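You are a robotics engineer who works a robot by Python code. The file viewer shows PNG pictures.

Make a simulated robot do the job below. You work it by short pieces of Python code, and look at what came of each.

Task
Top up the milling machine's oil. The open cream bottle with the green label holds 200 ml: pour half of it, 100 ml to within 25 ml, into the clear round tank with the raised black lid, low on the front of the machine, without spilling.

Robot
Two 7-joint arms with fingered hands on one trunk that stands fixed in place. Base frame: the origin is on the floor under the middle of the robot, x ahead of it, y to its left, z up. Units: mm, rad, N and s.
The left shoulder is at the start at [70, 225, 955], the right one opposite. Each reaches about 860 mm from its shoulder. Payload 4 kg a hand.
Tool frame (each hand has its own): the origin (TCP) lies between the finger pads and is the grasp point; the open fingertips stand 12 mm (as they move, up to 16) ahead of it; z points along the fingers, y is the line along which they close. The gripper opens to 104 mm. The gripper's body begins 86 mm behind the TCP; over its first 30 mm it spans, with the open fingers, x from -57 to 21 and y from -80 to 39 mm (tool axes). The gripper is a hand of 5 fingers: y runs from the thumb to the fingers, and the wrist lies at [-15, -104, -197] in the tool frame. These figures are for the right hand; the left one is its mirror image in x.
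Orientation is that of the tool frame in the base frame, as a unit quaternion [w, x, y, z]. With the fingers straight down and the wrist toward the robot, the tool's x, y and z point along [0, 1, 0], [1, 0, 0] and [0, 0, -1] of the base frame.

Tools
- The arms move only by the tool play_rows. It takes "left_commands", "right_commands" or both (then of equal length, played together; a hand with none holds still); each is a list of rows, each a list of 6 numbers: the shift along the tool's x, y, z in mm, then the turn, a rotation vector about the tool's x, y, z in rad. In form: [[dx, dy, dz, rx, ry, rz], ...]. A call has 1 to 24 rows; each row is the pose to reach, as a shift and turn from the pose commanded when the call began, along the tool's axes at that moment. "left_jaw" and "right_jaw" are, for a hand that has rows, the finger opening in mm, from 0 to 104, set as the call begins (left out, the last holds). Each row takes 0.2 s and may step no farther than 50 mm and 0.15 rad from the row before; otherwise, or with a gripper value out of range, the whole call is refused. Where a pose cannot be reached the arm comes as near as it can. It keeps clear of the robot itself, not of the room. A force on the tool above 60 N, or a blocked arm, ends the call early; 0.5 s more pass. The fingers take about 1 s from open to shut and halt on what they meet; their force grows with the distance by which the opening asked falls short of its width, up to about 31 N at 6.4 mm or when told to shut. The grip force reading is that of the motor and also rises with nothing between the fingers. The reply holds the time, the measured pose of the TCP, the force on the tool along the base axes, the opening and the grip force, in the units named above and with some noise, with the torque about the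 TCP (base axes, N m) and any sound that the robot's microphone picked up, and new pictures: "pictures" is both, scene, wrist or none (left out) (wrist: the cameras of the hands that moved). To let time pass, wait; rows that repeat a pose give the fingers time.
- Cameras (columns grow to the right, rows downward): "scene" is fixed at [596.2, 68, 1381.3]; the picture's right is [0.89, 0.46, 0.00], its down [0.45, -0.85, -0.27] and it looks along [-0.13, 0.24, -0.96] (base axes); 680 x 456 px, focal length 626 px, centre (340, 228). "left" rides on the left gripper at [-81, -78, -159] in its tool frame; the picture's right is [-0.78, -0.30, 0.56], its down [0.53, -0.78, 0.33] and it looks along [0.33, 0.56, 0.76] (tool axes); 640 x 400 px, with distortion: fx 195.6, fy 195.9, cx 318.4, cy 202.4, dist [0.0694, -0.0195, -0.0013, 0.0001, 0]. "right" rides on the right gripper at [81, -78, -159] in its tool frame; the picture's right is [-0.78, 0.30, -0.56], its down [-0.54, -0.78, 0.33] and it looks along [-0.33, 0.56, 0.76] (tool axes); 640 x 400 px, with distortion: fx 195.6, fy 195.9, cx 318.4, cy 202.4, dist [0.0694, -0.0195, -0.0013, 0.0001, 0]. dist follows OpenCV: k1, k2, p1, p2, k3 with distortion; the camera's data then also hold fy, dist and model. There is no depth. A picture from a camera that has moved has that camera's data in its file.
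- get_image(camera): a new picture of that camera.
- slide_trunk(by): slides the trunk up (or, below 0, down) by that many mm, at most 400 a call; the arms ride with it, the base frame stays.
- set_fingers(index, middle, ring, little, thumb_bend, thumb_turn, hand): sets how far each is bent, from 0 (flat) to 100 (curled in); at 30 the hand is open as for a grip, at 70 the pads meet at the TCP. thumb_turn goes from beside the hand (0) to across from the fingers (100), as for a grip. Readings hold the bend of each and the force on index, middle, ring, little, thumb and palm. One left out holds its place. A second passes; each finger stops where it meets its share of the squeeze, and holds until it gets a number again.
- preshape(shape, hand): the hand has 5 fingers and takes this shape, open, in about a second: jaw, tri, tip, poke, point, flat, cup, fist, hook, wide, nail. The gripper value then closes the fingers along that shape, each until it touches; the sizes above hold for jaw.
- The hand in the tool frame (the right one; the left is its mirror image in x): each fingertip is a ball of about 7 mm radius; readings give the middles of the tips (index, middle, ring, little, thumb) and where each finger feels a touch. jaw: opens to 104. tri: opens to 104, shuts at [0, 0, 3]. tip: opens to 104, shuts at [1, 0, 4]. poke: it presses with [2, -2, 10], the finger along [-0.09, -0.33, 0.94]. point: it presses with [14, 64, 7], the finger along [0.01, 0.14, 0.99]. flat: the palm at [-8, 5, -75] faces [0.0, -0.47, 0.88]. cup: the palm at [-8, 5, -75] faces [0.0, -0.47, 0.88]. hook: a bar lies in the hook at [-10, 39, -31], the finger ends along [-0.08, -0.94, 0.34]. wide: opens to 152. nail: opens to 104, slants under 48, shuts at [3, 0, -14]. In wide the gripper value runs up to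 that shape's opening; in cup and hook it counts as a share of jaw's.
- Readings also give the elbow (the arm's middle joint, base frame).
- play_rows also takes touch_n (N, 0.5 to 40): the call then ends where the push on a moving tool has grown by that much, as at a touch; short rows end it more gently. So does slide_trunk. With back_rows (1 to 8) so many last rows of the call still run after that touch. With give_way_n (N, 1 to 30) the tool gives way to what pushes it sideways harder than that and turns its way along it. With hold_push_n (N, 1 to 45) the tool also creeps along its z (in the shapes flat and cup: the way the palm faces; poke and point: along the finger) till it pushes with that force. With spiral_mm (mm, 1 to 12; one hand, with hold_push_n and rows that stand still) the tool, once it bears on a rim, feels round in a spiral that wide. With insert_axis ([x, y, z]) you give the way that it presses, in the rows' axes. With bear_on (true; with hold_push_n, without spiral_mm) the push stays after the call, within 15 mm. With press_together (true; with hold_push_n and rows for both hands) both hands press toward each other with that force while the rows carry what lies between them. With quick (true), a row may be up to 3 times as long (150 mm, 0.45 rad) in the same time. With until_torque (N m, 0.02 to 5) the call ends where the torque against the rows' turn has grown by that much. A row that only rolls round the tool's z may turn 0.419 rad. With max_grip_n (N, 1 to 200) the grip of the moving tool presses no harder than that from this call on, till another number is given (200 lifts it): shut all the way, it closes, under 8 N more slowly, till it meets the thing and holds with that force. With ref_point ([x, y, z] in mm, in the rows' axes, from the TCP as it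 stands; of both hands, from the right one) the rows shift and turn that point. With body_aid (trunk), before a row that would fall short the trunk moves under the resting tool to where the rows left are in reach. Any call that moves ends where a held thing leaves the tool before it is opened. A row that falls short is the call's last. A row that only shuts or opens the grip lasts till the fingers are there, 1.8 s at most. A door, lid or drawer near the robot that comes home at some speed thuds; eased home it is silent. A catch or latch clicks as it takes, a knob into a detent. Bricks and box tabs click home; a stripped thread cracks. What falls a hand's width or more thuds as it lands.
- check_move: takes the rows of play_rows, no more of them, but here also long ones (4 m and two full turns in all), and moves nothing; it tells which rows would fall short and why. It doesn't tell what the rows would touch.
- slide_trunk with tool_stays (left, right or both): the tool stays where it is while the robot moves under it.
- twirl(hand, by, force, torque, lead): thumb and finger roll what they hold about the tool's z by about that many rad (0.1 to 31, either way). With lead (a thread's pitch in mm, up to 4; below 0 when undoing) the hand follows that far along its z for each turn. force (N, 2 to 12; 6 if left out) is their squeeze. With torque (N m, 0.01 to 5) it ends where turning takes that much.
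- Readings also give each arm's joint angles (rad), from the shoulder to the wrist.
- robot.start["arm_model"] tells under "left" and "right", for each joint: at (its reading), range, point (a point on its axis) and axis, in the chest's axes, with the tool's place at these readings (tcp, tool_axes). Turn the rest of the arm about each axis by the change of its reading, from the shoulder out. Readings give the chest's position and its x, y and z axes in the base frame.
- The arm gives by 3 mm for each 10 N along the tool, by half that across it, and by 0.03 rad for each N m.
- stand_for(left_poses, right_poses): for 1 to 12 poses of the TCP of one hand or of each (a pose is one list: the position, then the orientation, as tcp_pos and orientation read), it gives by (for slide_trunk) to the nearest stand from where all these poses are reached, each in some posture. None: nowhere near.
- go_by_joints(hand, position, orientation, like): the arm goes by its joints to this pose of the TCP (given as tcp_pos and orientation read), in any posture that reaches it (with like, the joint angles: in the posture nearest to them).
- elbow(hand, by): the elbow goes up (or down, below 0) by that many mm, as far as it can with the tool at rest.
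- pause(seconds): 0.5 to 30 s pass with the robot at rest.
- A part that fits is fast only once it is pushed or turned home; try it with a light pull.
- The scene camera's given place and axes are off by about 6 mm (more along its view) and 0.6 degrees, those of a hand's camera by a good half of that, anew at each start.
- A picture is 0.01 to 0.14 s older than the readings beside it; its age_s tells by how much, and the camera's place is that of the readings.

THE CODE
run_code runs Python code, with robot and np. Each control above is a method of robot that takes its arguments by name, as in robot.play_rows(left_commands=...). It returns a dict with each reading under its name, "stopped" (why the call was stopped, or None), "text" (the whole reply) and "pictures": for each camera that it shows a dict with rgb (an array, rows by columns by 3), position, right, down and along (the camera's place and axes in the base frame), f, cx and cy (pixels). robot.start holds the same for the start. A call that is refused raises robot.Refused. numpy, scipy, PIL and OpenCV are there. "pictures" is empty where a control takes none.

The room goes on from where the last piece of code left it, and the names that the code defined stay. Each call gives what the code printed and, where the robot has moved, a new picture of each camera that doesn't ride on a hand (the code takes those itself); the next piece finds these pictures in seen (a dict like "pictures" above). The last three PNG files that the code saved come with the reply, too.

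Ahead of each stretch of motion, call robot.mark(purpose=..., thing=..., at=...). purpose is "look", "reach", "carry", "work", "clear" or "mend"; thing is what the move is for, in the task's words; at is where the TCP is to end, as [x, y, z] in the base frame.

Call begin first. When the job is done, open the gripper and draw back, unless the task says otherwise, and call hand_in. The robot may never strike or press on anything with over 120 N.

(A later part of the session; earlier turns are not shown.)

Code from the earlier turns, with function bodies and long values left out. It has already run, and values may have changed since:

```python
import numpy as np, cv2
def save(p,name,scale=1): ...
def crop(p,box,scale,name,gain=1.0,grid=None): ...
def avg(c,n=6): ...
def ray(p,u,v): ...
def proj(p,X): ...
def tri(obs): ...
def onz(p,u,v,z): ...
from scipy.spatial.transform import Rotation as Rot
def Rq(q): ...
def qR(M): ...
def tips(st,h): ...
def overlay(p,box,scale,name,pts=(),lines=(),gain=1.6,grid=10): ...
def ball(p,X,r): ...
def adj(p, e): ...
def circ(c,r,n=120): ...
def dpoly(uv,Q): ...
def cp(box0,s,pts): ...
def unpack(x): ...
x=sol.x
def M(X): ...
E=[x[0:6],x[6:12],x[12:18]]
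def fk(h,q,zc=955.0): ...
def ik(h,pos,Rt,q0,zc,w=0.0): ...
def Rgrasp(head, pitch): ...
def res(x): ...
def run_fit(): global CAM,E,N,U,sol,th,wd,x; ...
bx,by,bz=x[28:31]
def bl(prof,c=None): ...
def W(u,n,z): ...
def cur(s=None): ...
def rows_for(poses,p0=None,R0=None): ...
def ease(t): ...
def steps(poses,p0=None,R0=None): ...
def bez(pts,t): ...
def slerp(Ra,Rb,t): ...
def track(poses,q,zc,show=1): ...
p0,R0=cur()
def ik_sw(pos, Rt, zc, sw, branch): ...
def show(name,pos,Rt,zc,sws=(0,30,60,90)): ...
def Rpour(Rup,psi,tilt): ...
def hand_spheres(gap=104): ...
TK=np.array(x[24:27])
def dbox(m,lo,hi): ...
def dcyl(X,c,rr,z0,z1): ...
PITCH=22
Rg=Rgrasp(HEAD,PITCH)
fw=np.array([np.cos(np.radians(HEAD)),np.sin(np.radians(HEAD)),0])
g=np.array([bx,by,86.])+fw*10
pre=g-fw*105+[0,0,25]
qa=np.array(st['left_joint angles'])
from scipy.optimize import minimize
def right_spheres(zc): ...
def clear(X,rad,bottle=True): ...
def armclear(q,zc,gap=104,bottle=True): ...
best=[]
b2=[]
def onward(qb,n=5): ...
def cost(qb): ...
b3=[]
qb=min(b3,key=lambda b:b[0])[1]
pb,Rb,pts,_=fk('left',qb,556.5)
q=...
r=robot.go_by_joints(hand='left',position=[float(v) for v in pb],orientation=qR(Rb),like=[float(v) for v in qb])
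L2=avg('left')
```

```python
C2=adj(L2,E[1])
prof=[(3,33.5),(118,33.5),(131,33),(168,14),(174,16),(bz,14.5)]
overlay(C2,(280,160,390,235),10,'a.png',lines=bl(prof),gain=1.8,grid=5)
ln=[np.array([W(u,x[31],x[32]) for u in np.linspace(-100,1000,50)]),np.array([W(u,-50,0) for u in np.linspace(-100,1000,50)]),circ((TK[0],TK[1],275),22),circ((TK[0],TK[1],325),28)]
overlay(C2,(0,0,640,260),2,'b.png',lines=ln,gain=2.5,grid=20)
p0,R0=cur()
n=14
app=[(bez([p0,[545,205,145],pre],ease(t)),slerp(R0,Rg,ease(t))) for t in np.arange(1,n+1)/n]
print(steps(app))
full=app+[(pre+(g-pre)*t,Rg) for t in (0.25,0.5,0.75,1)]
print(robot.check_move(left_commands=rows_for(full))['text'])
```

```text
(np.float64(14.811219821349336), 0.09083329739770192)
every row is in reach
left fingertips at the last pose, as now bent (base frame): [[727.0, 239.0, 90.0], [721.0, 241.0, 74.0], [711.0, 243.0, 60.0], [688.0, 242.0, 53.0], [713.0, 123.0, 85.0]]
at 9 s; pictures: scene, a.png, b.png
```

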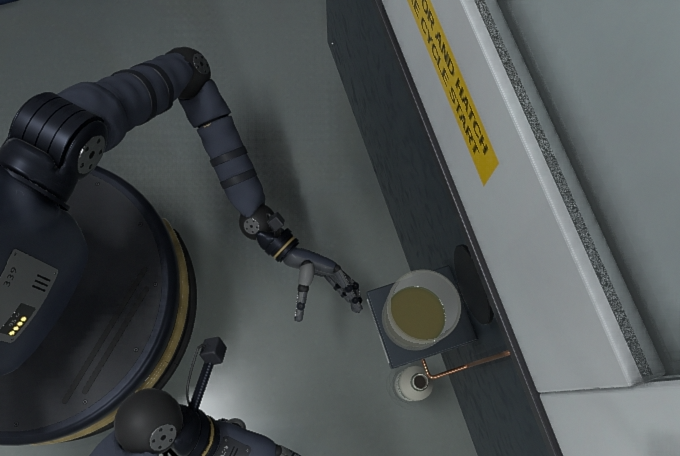

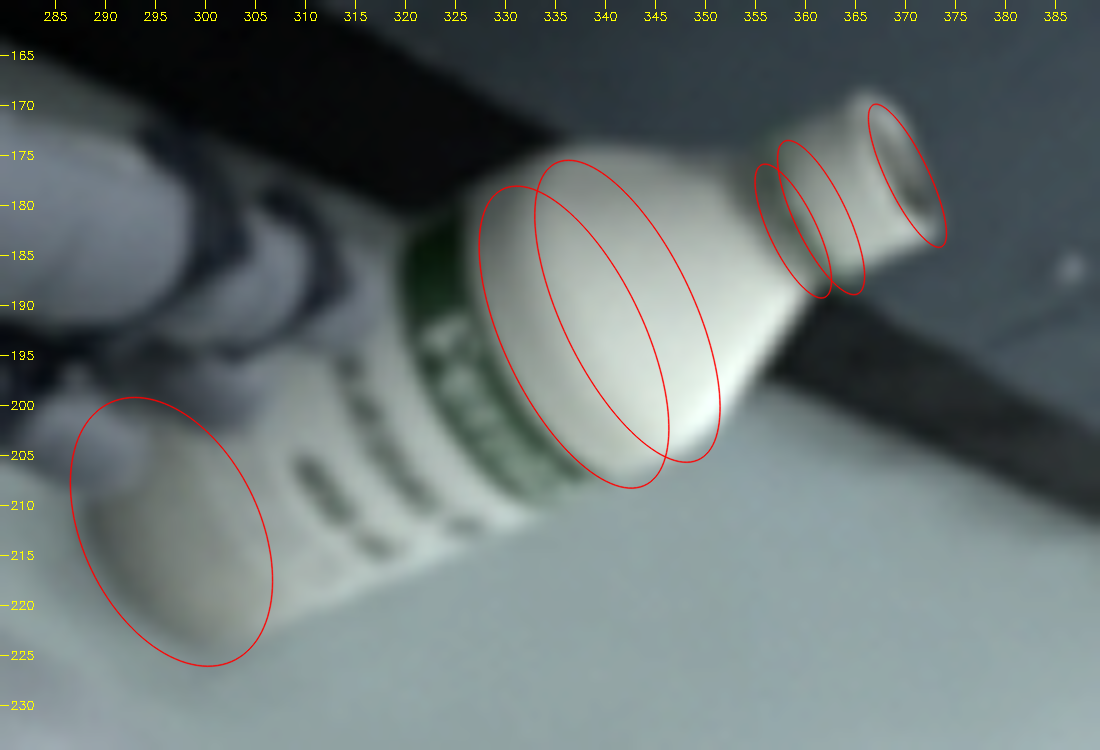

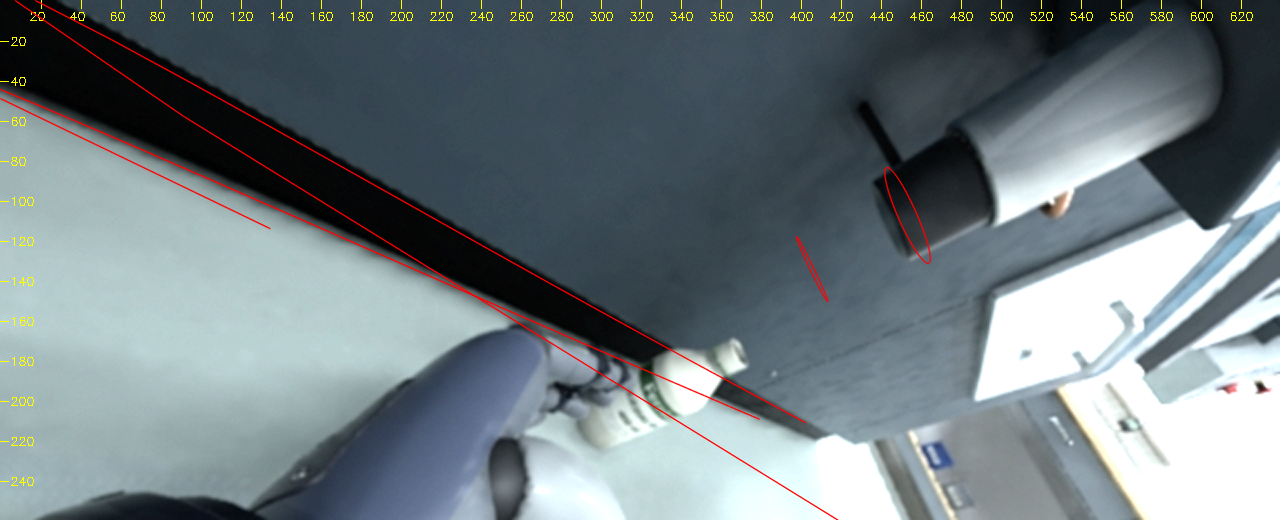

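```python
pre2=g-fw*75+[0,0,10]
n=14
app=[(bez([p0,[550,203,135],pre2-fw*35+[0,0,6],pre2],ease(t)),slerp(R0,Rg,ease(min(1,t/0.9)))) for t in np.arange(1,n+1)/n]
print(steps(app))
c=robot.check_move(left_commands=rows_for(app+[(g,Rg)]))['text'];print(c)
if c.startswith('every'):
    r=robot.play_rows(left_commands=rows_for(app),left_jaw=96);st=r;print(r['text'])
    L3=avg('left');C3=adj(L3,E[1])
    overlay(C3,(270,130,470,320),5,'a.png',lines=bl(prof),gain=1.8,grid=10)
    R3=avg('right');save(R3,'b.png',2)
```

```text
(np.float64(19.815129386713778), 0.10130139242260208)
every row is in reach
left fingertips at the last pose, as now bent (base frame): [[727.0, 239.0, 90.0], [721.0, 241.0, 74.0], [711.0, 243.0, 60.0], [688.0, 242.0, 53.0], [713.0, 123.0, 85.0]]
time: 11.7
left_tcp_pos: [641.4, 189.1, 96.7]
left_orientation: [0.558, 0.035, 0.829, -0.028]
left_ft_force: [-0.2, 0.4, -0.2]
left_torque: [0.0, 0.0, -0.01]
left_finger_gap: 97.2
left_finger_force: 0.0
left_shape: jaw
left_bend: [33.0, 33.0, 33.0, 33.0, 33.0, 98.0]
left_finger forces: [0.1, 0.0, 0.0, 0.1, 0.0, 0.0]
left_fingertips: [[-5.4, 54.2, 3.5], [10.9, 55.4, 4.4], [27.6, 56.5, 0.3], [42.0, 55.6, -18.1], [-0.3, -55.9, 2.5]]
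left_joint angles: [0.358, 0.164, -0.766, 1.141, 2.173, 1.148, -0.087]
left_elbow: [196.4, 264.5, 253.9]
right_tcp_pos: [517.8, -18.5, 456.2]
right_orientation: [0.0, 0.708, 0.707, 0.0]
right_ft_force: [-0.3, 0.3, 0.3]
right_torque: [-0.03, 0.01, 0.0]
right_finger_gap: 103.8
right_finger_force: 0.1
right_shape: jaw
right_bend: [30.0, 30.0, 30.0, 30.0, 30.0, 97.0]
right_finger forces: [0.0, 0.0, 0.0, 0.1, 0.0, 0.0]
right_fingertips: [[5.7, 58.3, 3.1], [-11.0, 58.7, 4.2], [-28.3, 59.5, 0.0], [-43.1, 57.2, -18.8], [-0.5, -58.9, 2.4]]
right_joint angles: [1.822, 0.417, -1.539, 1.897, -1.955, 1.564, -1.667]
right_elbow: [369.8, -340.9, 630.7]
left joints allow a turn about the tool's z of: [6.283, -0.175]
trunk travel left (down, up): [-50.0, 890.0]
chest position: [-0.0, 0.7, 556.7]
chest axes: [[1.0, 0.0, -0.0002], [0.0, 1.0, 0.0], [0.0002, 0.0, 1.0]]
at 12 s; pictures: scene, a.png, b.png
```

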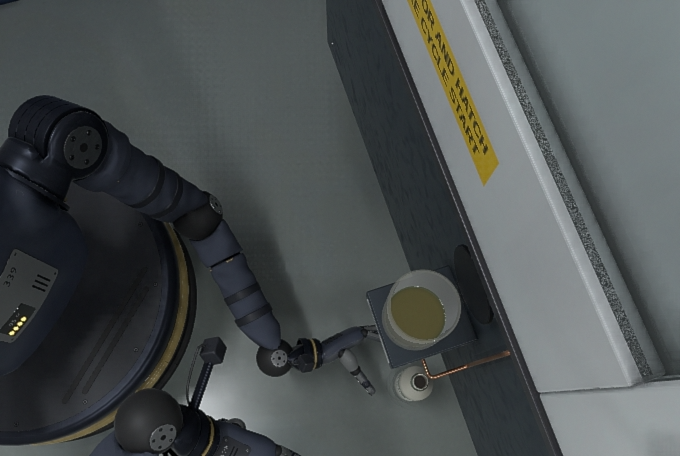

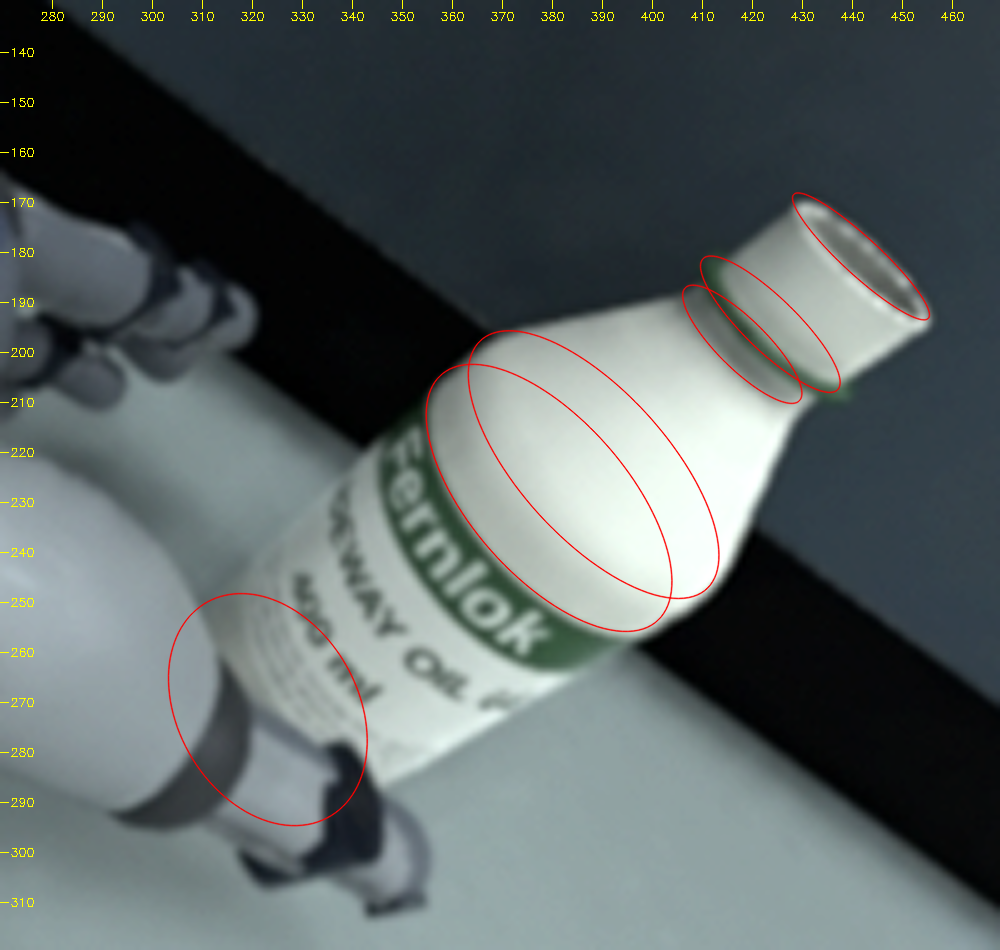

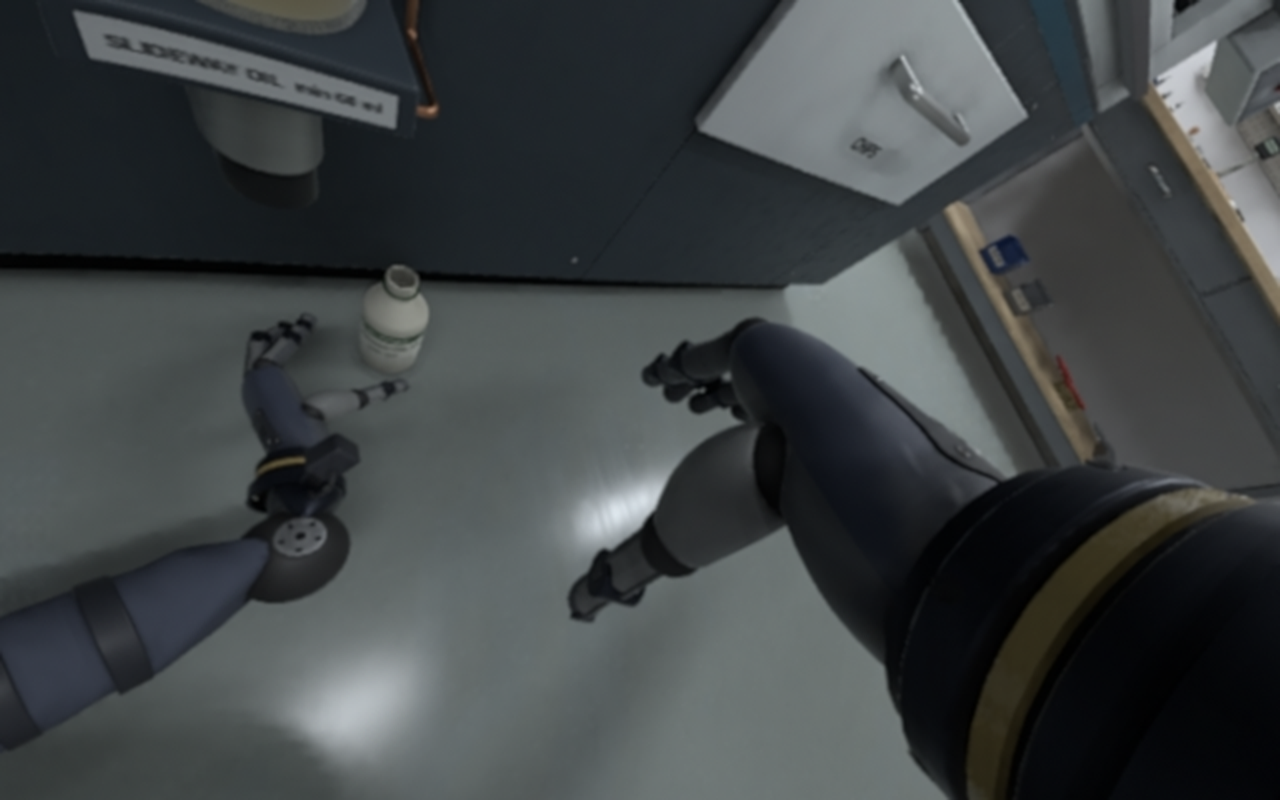

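```python
g=np.array([bx,by,86.])+fw*7
p0,R0=cur();n=7
ps=[(p0+(g-p0)*ease(t),Rg) for t in np.arange(1,n+1)/n]
r=robot.play_rows(left_commands=rows_for(ps));st=r
print(r['stopped'],r['left_tcp_pos'],r['left_ft_force'],r['left_finger forces'])
L4=avg('left',4);C4=adj(L4,E[1])
if r['stopped'] is None and max(r['left_finger forces'])<0.6 and np.linalg.norm(np.array(r['left_tcp_pos'])-g)<3:
    r=robot.play_rows(left_commands=[[0]*6],left_jaw=0,max_grip_n=20);st=r;print(r['text'])
L5=avg('left');C5=adj(L5,E[1])
overlay(C4,(270,130,520,340),4,'a.png',lines=bl(prof),gain=1.8,grid=10)
overlay(C5,(270,130,520,340),4,'b.png',lines=bl(prof),gain=1.8,grid=10)
R5=avg('right');crop(R5,(130,120,240,230),8,'c.png',1.6,10)
```

```text
None [714.7, 182.8, 83.2] [0.6, 0.5, 0.8] [0.0, 0.0, 0.0, 0.0, 0.1, 0.0]
at 14 s; pictures: scene, a.png, b.png, c.png
```

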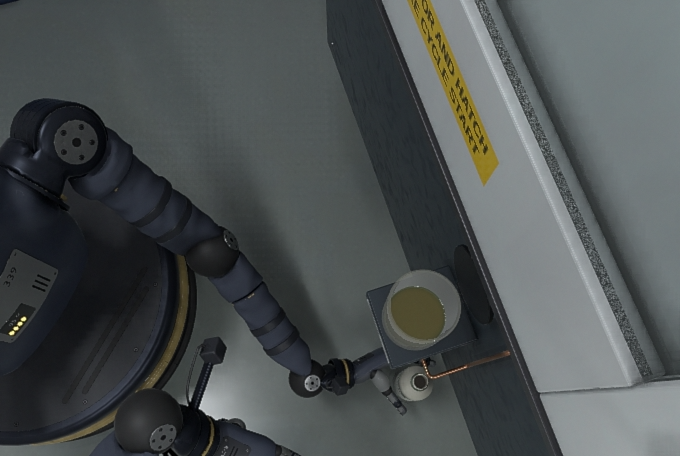

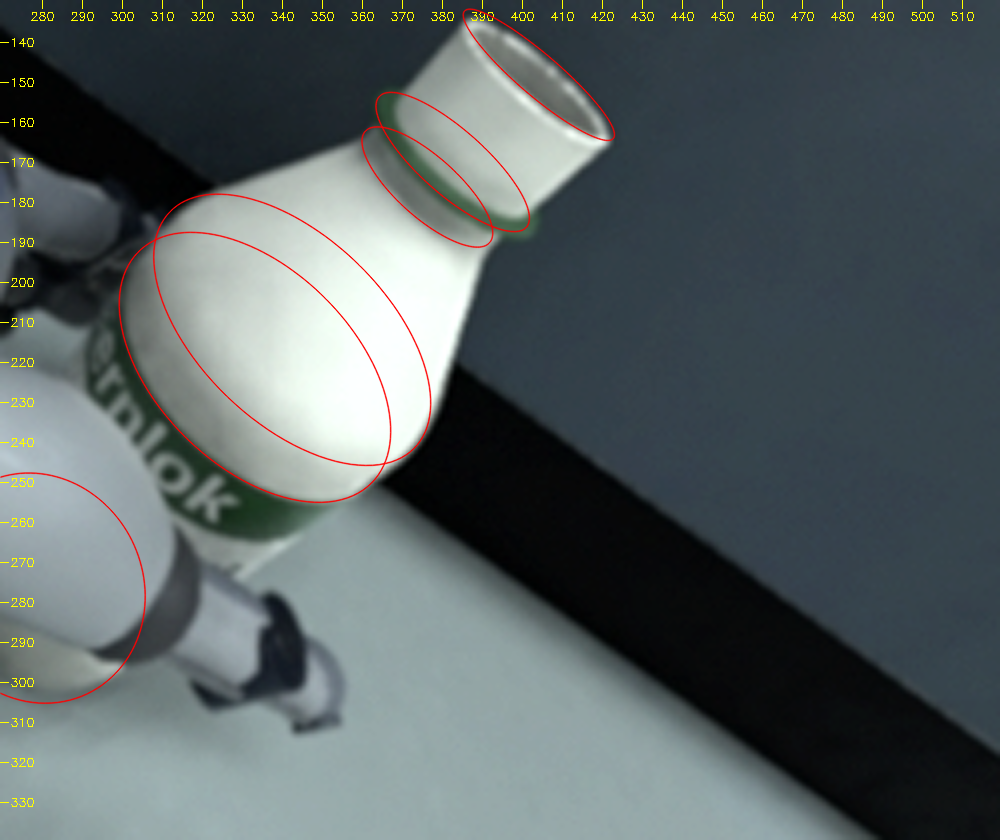

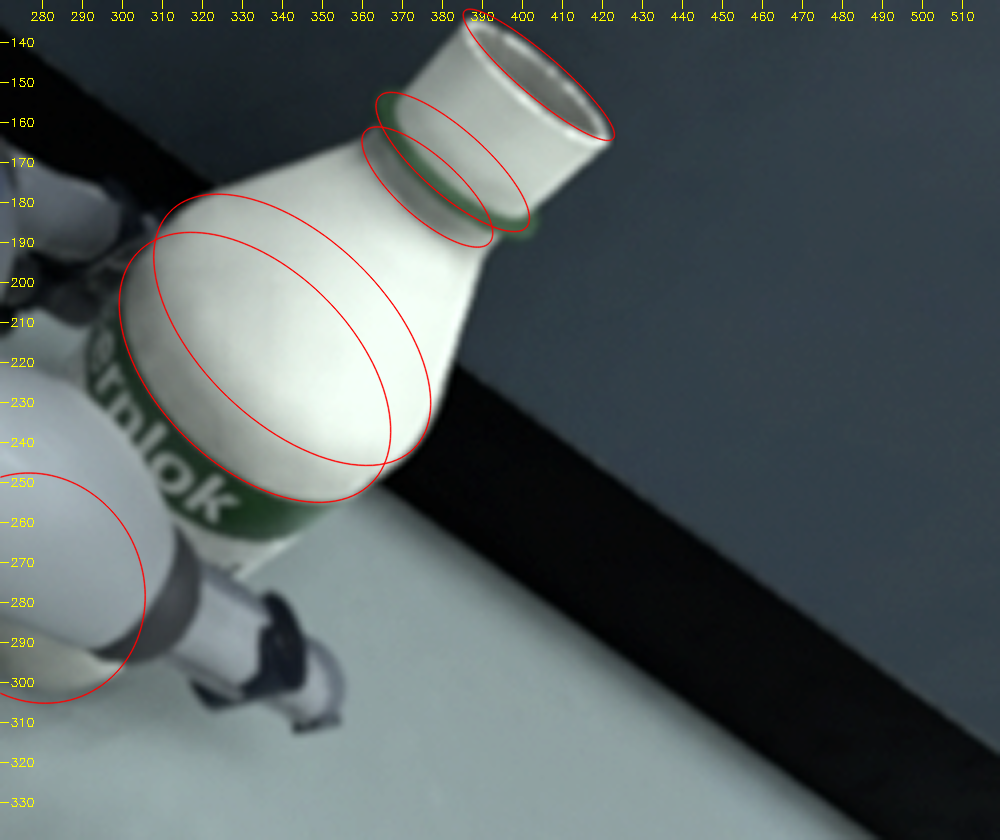

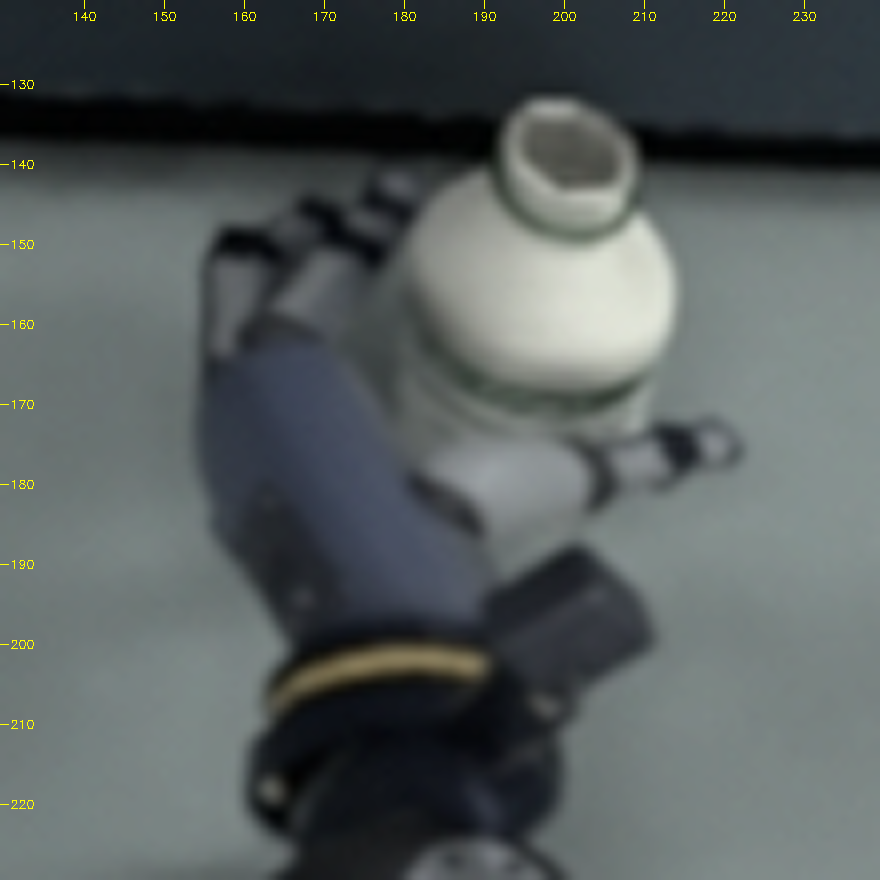

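```python
st_open=st
r=robot.play_rows(left_commands=[[0]*6],left_jaw=0,max_grip_n=20);st=r;print(r['text'])
L5=avg('left');C5=adj(L5,E[1])
overlay(C5,(250,110,500,340),4,'b.png',lines=bl(prof),gain=1.6,grid=10)
R5=avg('right');crop(R5,(130,120,240,230),8,'c.png',1.6,10)
```

```text
time: 15.8
left_tcp_pos: [714.7, 182.6, 83.4]
left_orientation: [0.559, 0.039, 0.828, -0.023]
left_ft_force: [1.1, 0.1, 0.5]
left_mean force: [0.2, 0.05, 0.04]
left_torque: [0.06, 0.0, -0.02]
left_finger_gap: 63.8
left_finger_force: 20.2
left_shape: jaw
left_bend: [41.0, 45.0, 45.0, 45.0, 51.0, 99.0]
left_finger forces: [4.9, 10.3, 1.3, 0.0, 16.4, 0.1]
left_fingertips: [[-4.4, 41.9, 7.1], [10.7, 39.9, 3.9], [28.2, 39.9, -0.3], [42.1, 42.8, -11.9], [-0.6, -33.1, 3.2]]
left_touch: [[-8.5, 36.3, -17.8], [11.5, 35.4, 3.4], [26.7, 33.9, 0.0], -, [-0.8, -27.8, 2.9]]
left_joint angles: [0.609, 0.002, -0.784, 0.627, 2.119, 0.998, 0.096]
left_elbow: [269.6, 214.3, 293.0]
right_tcp_pos: [517.8, -18.6, 456.3]
right_orientation: [0.0, 0.708, 0.707, 0.0]
right_ft_force: [-1.0, -0.3, -0.1]
right_mean force: [-0.22, 0.14, -0.09]
right_torque: [0.0, 0.04, 0.02]
right_finger_gap: 103.8
right_finger_force: 0.0
right_shape: jaw
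right_bend: [30.0, 30.0, 30.0, 30.0, 30.0, 97.0]
right_finger forces: [0.0, 0.0, 0.0, 0.1, 0.0, 0.0]
right_fingertips: [[5.7, 58.3, 3.1], [-11.0, 58.7, 4.2], [-28.3, 59.5, 0.0], [-43.1, 57.2, -18.8], [-0.5, -58.9, 2.4]]
right_joint angles: [1.822, 0.417, -1.539, 1.897, -1.953, 1.564, -1.667]
right_elbow: [369.8, -340.9, 630.7]
left joints allow a turn about the tool's z of: [0.698, -1.047]
trunk travel left (down, up): [-50.0, 890.0]
chest position: [-0.0, 0.7, 556.7]
chest axes: [[1.0, -0.0001, -0.0001], [0.0001, 1.0, 0.0001], [0.0001, -0.0001, 1.0]]
at 16 s; pictures: scene, b.png, c.png
```

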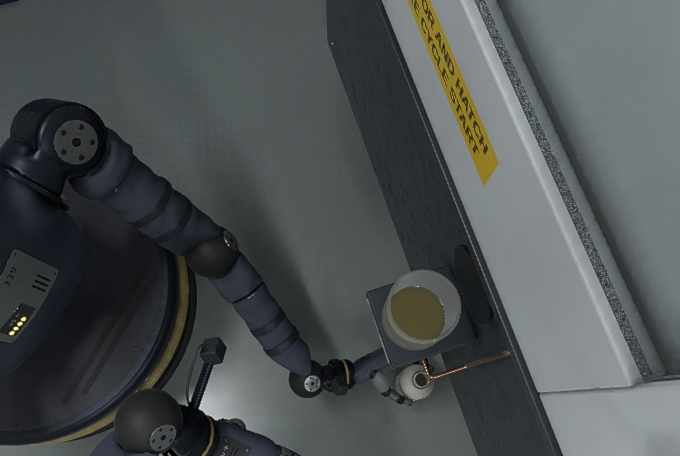

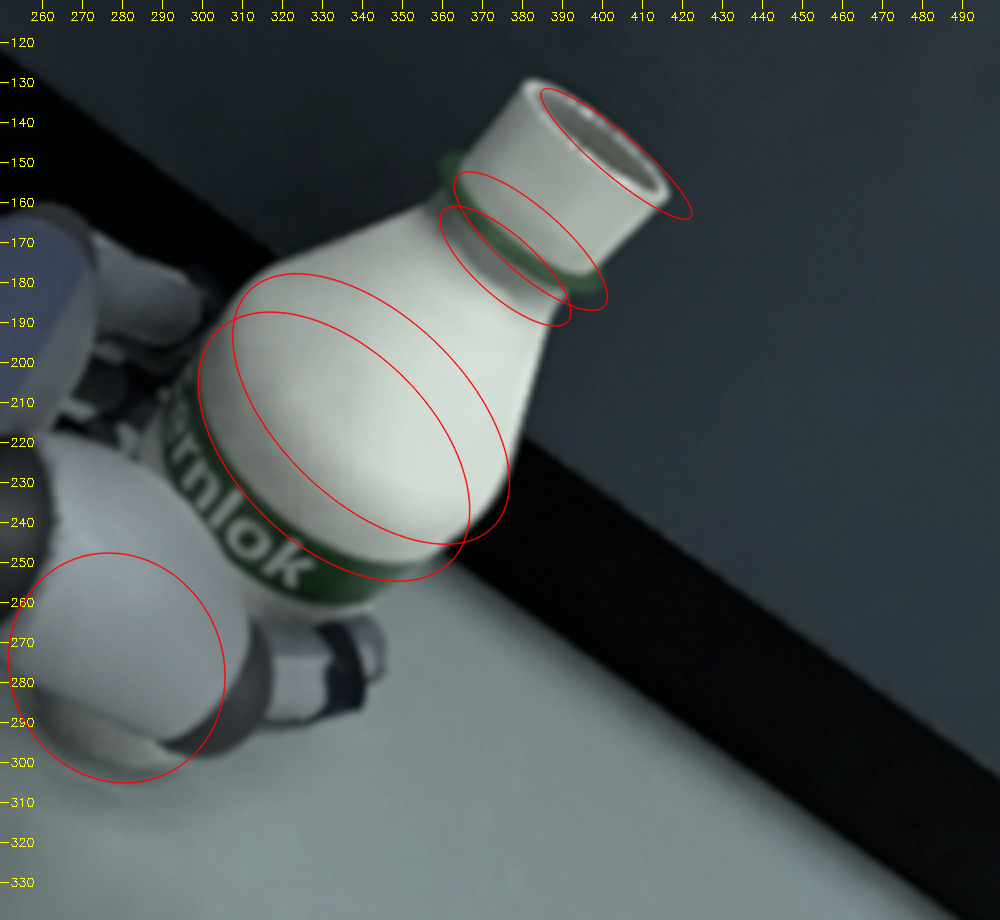

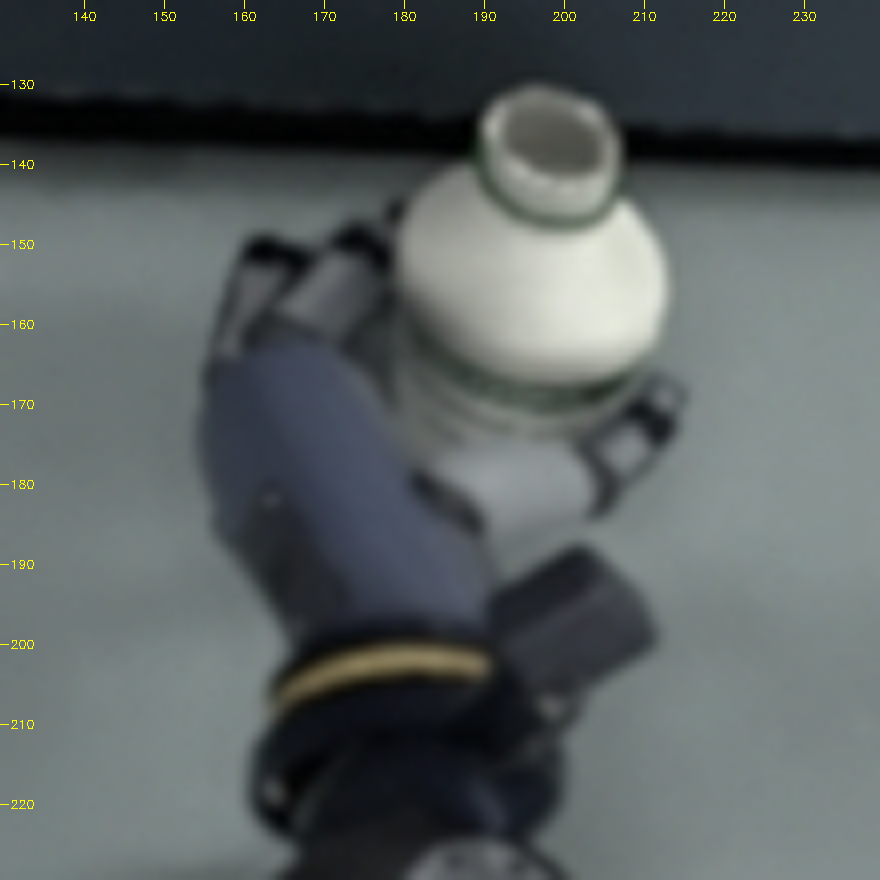

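```python
st_grasp=st
pg,Rgm=cur()
# bottle axis and mouth in the tool frame (first estimate; it leaned 1.5 deg toward the fingers)
mouth_w=tri([(C5,398.5,144.2),(adj(R5,E[2]),198.3,136.5),(adj(avg('scene'),E[0]),420.5,379.5)]);print(mouth_w)
base_w=np.array([bx,by+1,0.]);ax_w=mouth_w[0]-base_w;HB=np.linalg.norm(ax_w);ax_w/=HB;print(ax_w,HB)
mouth_t=Rgm.T@(mouth_w[0]-pg);ax_t=Rgm.T@ax_w;print(mouth_t,ax_t)
PSI=115.
def dvec(psi): return np.array([np.cos(np.radians(psi)),np.sin(np.radians(psi)),0])
def upright(Rm,ax_t):
    a=Rm@ax_t;v=np.cross(a,[0,0,1]);return Rot.from_rotvec(v/max(np.linalg.norm(v),1e-9)*np.arcsin(np.linalg.norm(v))).as_matrix()@Rm
Rup=upright(Rgrasp(PSI-127,PITCH),ax_t)
RN=14.0
def lip_t(): 
    d=Rup.T@dvec(PSI);d=d-ax_t*(d@ax_t);return mouth_t+RN*d/np.linalg.norm(d)
def pour_pose(tilt,lip):
    Rm=Rpour(Rup,PSI,tilt);return lip-Rm@lip_t(),Rm
LIP=np.r_[TK[:2],TK[2]+28]-10*dvec(PSI)
def bottle_pts(p,Rm):
    a=Rm@ax_t;m=p+Rm@mouth_t;e1=np.cross(a,[0.3,0.2,0.1]);e1/=np.linalg.norm(e1);e2=np.cross(a,e1);t=np.linspace(0,2*np.pi,25)[:,None]
    return np.concatenate([m+a*(z-HB)+rr*(e1*np.cos(t)+e2*np.sin(t)) for z,rr in [(0,33),(30,33),(60,33),(90,33),(110,33),(131,33),(140,28.5),(150,23),(160,18),(168,14),(173,17),(182,14.5),(HB,14.5)]])
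def allclear(p,Rm,q,zc,lim=60):
    q,ep,er=ik('left',p,Rm,q,zc);c=armclear(q,zc,66,False)[1];b=clear(bottle_pts(p,Rm),0,False)
    return q,ep,{k:v for k,v in c.items() if v<lim},{k:v for k,v in b.items() if v<lim}
OUT=np.array([648,72,190.])
n=16
lift=[(bez([pg,pg+[-4,-4,45],[665,105,150],OUT],ease(t)),slerp(Rgm,Rup,ease(t))) for t in np.arange(1,n+1)/n]
q=np.array(st['left_joint angles'])
for p,Rm in lift[1::2]:
    q,*o=allclear(p,Rm,q,556.5);print(p.round(),q,o)
for dz in (100,200,260,330,400):
    q,*o=allclear(OUT+[0,0,dz],Rup,q,556.5+dz);print(dz,o)
def tilt_path(p_start,t_end,n):
    out=[];lip0=p_start+Rup@lip_t()
    for t in np.arange(1,n+1)/n:
        th_=t_end*ease(t);s=min(1,th_/62.)
        lip=lip0+(LIP-lip0)*ease(s)
        lip[2]=lip0[2]+(LIP[2]-lip0[2])*ease(min(1,th_/76.))
        out.append(pour_pose(th_,lip))
    return out
tp=tilt_path(OUT+[0,0,400],76,20)+[pour_pose(a,LIP) for a in (82,88,94,100)]
for p,Rm in tp[1::2]:
    q,*o=allclear(p,Rm,q,956.5);print(p.round(),q,o)
seq=lift[1::2]+[(p-[0,0,400],Rm) for p,Rm in tp[1::2]]
print(robot.check_move(left_commands=rows_for(seq))['text'])
```

```text
(array([706.6, 188.5, 190.6]), [0.7, 1.5, 0.9])
[0.   0.02 1.  ] 190.64212966277023
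[-96.17   5.74 -48.06] [-0.93  0.03 -0.37]
[714. 182.  89.] [ 0.6   0.01 -0.78  0.66  2.13  1.    0.08] [np.float64(4.694443622070806e-05), {'wall': 21.6, 'plinth': 46.5, 'floor': 48.6, 'base': 37.4}, {'wall': 33.1, 'plinth': 58.1, 'floor': 5.0}]
[710. 176. 103.] [ 0.56  0.04 -0.77  0.78  2.15  1.03 -0.01] [np.float64(0.025504141339128858), {'wall': 28.0, 'plinth': 53.0, 'base': 32.5}, {'wall': 39.8, 'floor': 19.0}]
[701. 161. 120.] [ 0.52  0.06 -0.76  0.93  2.18  1.07 -0.1 ] [np.float64(0.00035494959769806966), {'wall': 44.7, 'base': 24.5}, {'wall': 56.8, 'floor': 36.5}]
[686. 138. 139.] [ 0.48  0.07 -0.77  1.06  2.19  1.13 -0.19] [np.float64(0.02404243036354334), {'base': 13.8}, {'floor': 54.8}]
[671. 112. 156.] [ 0.45  0.05 -0.79  1.17  2.19  1.19 -0.26] [np.float64(0.015277459346121564), {'base': 2.7}, {}]
[658.  90. 172.] [ 0.42  0.04 -0.8   1.25  2.19  1.23 -0.32] [np.float64(0.007027703649522191), {'base': -5.8}, {}]
[650.  76. 185.] [ 0.41  0.03 -0.81  1.3   2.19  1.26 -0.36] [np.float64(0.0020398284082643048), {'base': -10.2}, {}]
[648.  72. 190.] [ 0.41  0.03 -0.81  1.32  2.19  1.27 -0.38] [np.float64(0.00015548815828753015), {'base': -11.5}, {}]
100 [np.float64(0.00015548815828753015), {}, {}]
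200 [np.float64(0.00015548815828753015), {'shelf': 31.1}, {'shelf': 50.2}]
260 [np.float64(0.00015548815828753015), {'shelf': 28.3, 'tank': 59.7}, {'shelf': 50.2}]
330 [np.float64(0.00015548815831563286), {'shelf': 49.1, 'tank': 56.9}, {'shelf': 50.2}]
400 [np.float64(0.00015548815831563286), {'tank': 56.9}, {}]
[650.  69. 591.] [ 0.41  0.02 -0.81  1.31  2.19  1.26 -0.34] [np.float64(0.00032206441056550943), {}, {}]
[654.  65. 591.] [ 0.41  0.02 -0.8   1.3   2.19  1.21 -0.24] [np.float64(0.002097574491232635), {}, {}]
[661.  70. 588.] [ 0.4   0.03 -0.78  1.28  2.18  1.13 -0.08] [np.float64(0.006952054933486769), {'tank': 59.8}, {}]
[670.  86. 583.] [ 0.39  0.06 -0.75  1.26  2.17  1.03  0.12] [np.float64(0.00014476821956475172), {'tank': 39.4}, {}]
[678. 110. 576.] [ 0.38  0.1  -0.71  1.22  2.13  0.9   0.37] [np.float64(0.00029593918403977756), {'shelf': 57.3, 'tank': 16.7}, {'tank': 33.5}]
[684. 130. 572.] [ 0.38  0.13 -0.69  1.18  2.05  0.8   0.64] [np.float64(0.0003929743981258541), {'shelf': 44.6, 'tank': 1.6, 'pipe': 56.7, 'lid': 58.0}, {'tank': 8.8, 'pipe': 57.9, 'lid': 50.2}]
[688. 138. 574.] [ 0.38  0.13 -0.67  1.13  1.96  0.74  0.9 ] [np.float64(0.0003146949754820496), {'shelf': 43.4, 'tank': 0.2, 'pipe': 50.0, 'lid': 54.9}, {'tank': 1.9, 'pipe': 49.5, 'lid': 38.8}]
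[690. 135. 581.] [ 0.39  0.11 -0.67  1.11  1.88  0.71  1.1 ] [np.float64(0.016850714841081624), {'shelf': 49.4, 'tank': 7.8, 'pipe': 53.1}, {'tank': 3.1, 'pipe': 49.6, 'lid': 37.8}]
[691. 133. 589.] [ 0.39  0.11 -0.67  1.11  1.84  0.71  1.22] [np.float64(0.0043353608695802315), {'shelf': 58.4, 'tank': 13.1, 'pipe': 55.3}, {'tank': 6.1, 'pipe': 49.7, 'lid': 37.4}]
[691. 133. 593.] [ 0.39  0.11 -0.67  1.11  1.83  0.7   1.26] [np.float64(0.0007180938234339474), {'tank': 15.0, 'pipe': 56.0}, {'tank': 7.3, 'pipe': 49.8, 'lid': 37.2}]
[690. 134. 615.] [ 0.39  0.11 -0.66  1.15  1.78  0.7   1.48] [np.float64(0.014493449113512214), {'tank': 24.6, 'pipe': 58.8}, {'tank': 16.5, 'pipe': 49.6, 'lid': 36.3}]
[688. 140. 637.] [ 0.39  0.11 -0.65  1.19  1.73  0.71  1.7 ] [np.float64(0.007291645896645863), {'tank': 31.8, 'pipe': 58.8}, {'tank': 26.4, 'pipe': 48.9, 'lid': 35.3}]
every row is in reach
left fingertips at the last pose, as now bent (base frame): [[717.0, 152.0, 211.0], [715.0, 135.0, 210.0], [715.0, 118.0, 205.0], [709.0, 103.0, 195.0], [670.0, 136.0, 267.0]]
at 16 s; pictures: scene
```

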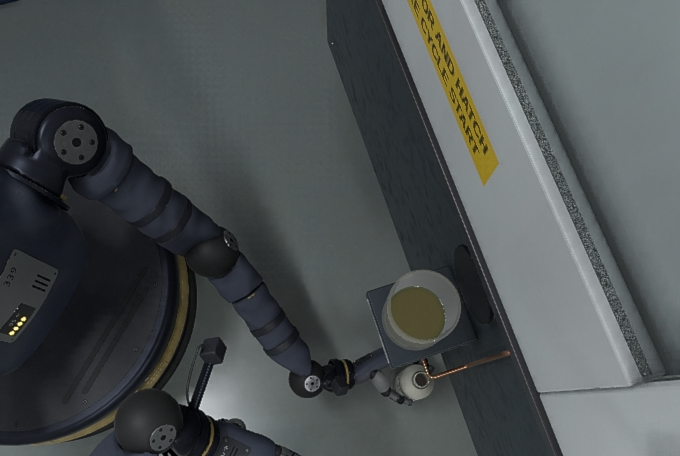

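```python
robot.mark(purpose="carry",thing="open cream bottle with the green label",at=[648,72,590])
print(steps(lift))
r=robot.play_rows(left_commands=rows_for(lift));st=r;print(r['text'])
L6=avg('left');C6=adj(L6,E[1])
def ring(p,Rm,z,rr,mt=None,at=None,n=60):
    mt=mouth_t if mt is None else mt;at=ax_t if at is None else at
    a=Rm@at;m=p+Rm@mt;e1=np.cross(a,[0.3,0.2,0.1]);e1/=np.linalg.norm(e1);e2=np.cross(a,e1);t=np.linspace(0,2*np.pi,n)[:,None]
    return m+a*(z-HB)+rr*(e1*np.cos(t)+e2*np.sin(t))
prof=[(3,33),(118,33),(131,32.5),(168,14),(173,17),(HB,14)]
overlay(C6,(250,110,500,340),4,'b.png',lines=[ring(*cur(),z,rr) for z,rr in prof],gain=1.4,grid=10)
```

```text
(np.float64(17.80365358457241), 0.011271331408855894)
time: 19.3
left_tcp_pos: [647.1, 71.9, 191.6]
left_orientation: [0.557, 0.093, 0.824, -0.047]
left_ft_force: [0.3, -0.3, -3.1]
left_torque: [0.0, -0.02, 0.04]
left_finger_gap: 61.4
left_finger_force: 20.0
left_shape: jaw
left_bend: [42.0, 45.0, 45.0, 47.0, 54.0, 100.0]
left_finger forces: [2.4, 12.2, 2.8, 0.0, 17.4, 0.1]
left_fingertips: [[-5.9, 40.4, 5.8], [10.7, 39.9, 3.9], [28.2, 39.9, -0.3], [43.0, 40.4, -12.3], [0.3, -31.4, 2.8]]
left_touch: [[-8.0, 36.4, -19.1], [11.2, 36.5, 3.9], [28.2, 34.7, 0.1], -, [1.1, -28.6, 3.4]]
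left_joint angles: [0.452, 0.065, -0.887, 1.335, 2.257, 1.325, -0.351]
left_elbow: [225.6, 229.0, 265.0]
right_tcp_pos: [517.9, -18.6, 456.1]
right_orientation: [0.0, 0.708, 0.707, 0.0]
right_ft_force: [-0.3, -0.1, 0.5]
right_torque: [0.0, 0.0, 0.03]
right_finger_gap: 103.8
right_finger_force: 0.0
right_shape: jaw
right_bend: [30.0, 30.0, 30.0, 30.0, 30.0, 97.0]
right_finger forces: [0.0, 0.0, 0.0, 0.0, 0.0, 0.1]
right_fingertips: [[5.7, 58.3, 3.1], [-11.0, 58.7, 4.2], [-28.3, 59.5, 0.0], [-43.1, 57.2, -18.8], [-0.5, -58.9, 2.4]]
right_joint angles: [1.822, 0.417, -1.538, 1.897, -1.953, 1.564, -1.667]
right_elbow: [369.8, -340.9, 630.7]
left joints allow a turn about the tool's z of: [6.283, 0.0]
trunk travel left (down, up): [-50.0, 890.0]
chest position: [0.1, 0.7, 556.3]
chest axes: [[1.0, 0.0, -0.0004], [0.0, 1.0, 0.0], [0.0004, 0.0, 1.0]]
at 19 s; pictures: scene, b.png
```

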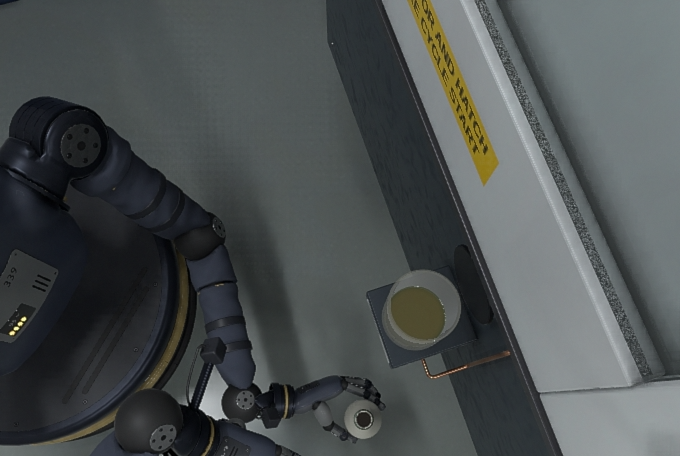

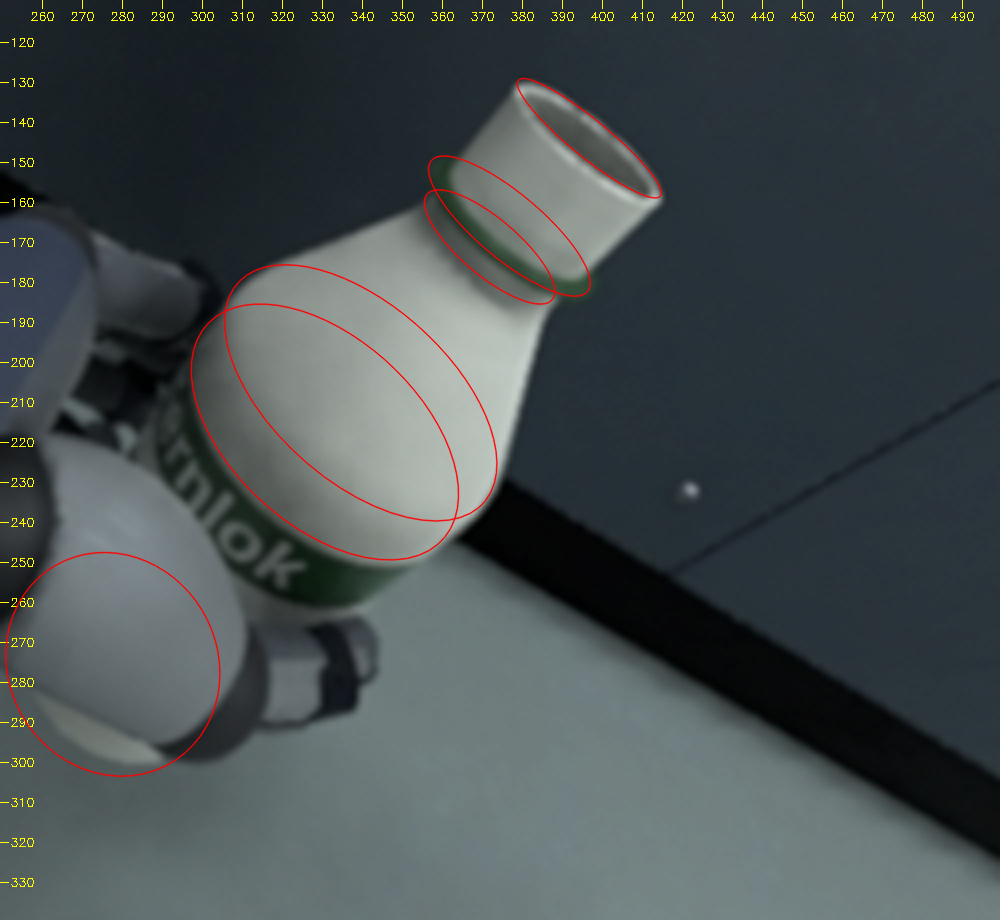

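```python
r=robot.slide_trunk(by=400);st=r;print(r['stopped'],r['left_tcp_pos'],r['left_orientation'])
r=robot.pause(seconds=3);st=r;print(r['text'])
st_w0=r
L7=avg('left',8);C7=adj(L7,E[1]);R7=avg('right',8);S7=avg('scene',8)
save(L7,'a.png',2);save(R7,'b.png',2)
```

```text
None [648.2, 72.5, 591.8] [0.557, 0.092, 0.824, -0.049]
time: 27.6
left_tcp_pos: [648.6, 71.6, 591.8]
left_orientation: [0.557, 0.092, 0.824, -0.049]
left_ft_force: [-0.4, 0.0, -3.6]
left_mean force: [-0.03, 0.06, -2.28]
left_torque: [-0.01, 0.01, -0.02]
left_finger_gap: 61.9
left_finger_force: 19.9
left_shape: jaw
left_bend: [42.0, 45.0, 45.0, 47.0, 53.0, 100.0]
left_finger forces: [2.8, 11.9, 2.5, 0.1, 17.3, 0.0]
left_fingertips: [[-5.5, 41.9, 5.3], [10.7, 39.9, 3.9], [28.2, 39.9, -0.3], [43.0, 40.4, -12.3], [-0.9, -31.7, 3.8]]
left_touch: [[-8.4, 36.2, -19.2], [10.9, 35.7, 4.7], [28.2, 35.8, -0.1], -, [-1.1, -27.3, 3.2]]
left_joint angles: [0.459, 0.07, -0.897, 1.332, 2.265, 1.33, -0.342]
left_elbow: [228.3, 234.2, 666.0]
right_tcp_pos: [519.1, -19.0, 856.2]
right_orientation: [0.0, 0.708, 0.707, 0.0]
right_ft_force: [0.1, 0.2, 0.4]
right_mean force: [0.06, -0.04, -0.05]
right_torque: [0.01, -0.02, 0.03]
right_finger_gap: 103.8
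right_finger_force: 0.1
right_shape: jaw
right_bend: [30.0, 30.0, 30.0, 30.0, 30.0, 97.0]
right_finger forces: [0.0, 0.0, 0.0, 0.0, 0.0, 0.0]
right_fingertips: [[5.7, 58.3, 3.1], [-11.0, 58.7, 4.2], [-28.3, 59.5, 0.0], [-43.1, 57.2, -18.8], [-0.5, -58.9, 2.4]]
right_joint angles: [1.822, 0.417, -1.541, 1.897, -1.953, 1.56, -1.667]
right_elbow: [368.6, -339.4, 1032.2]
trunk travel left (down, up): [-450.0, 490.0]
chest position: [-0.1, 0.7, 955.3]
chest axes: [[1.0, 0.0, -0.0005], [0.0, 1.0, 0.0], [0.0005, 0.0, 1.0]]
at 28 s; pictures: scene, a.png, b.png
```

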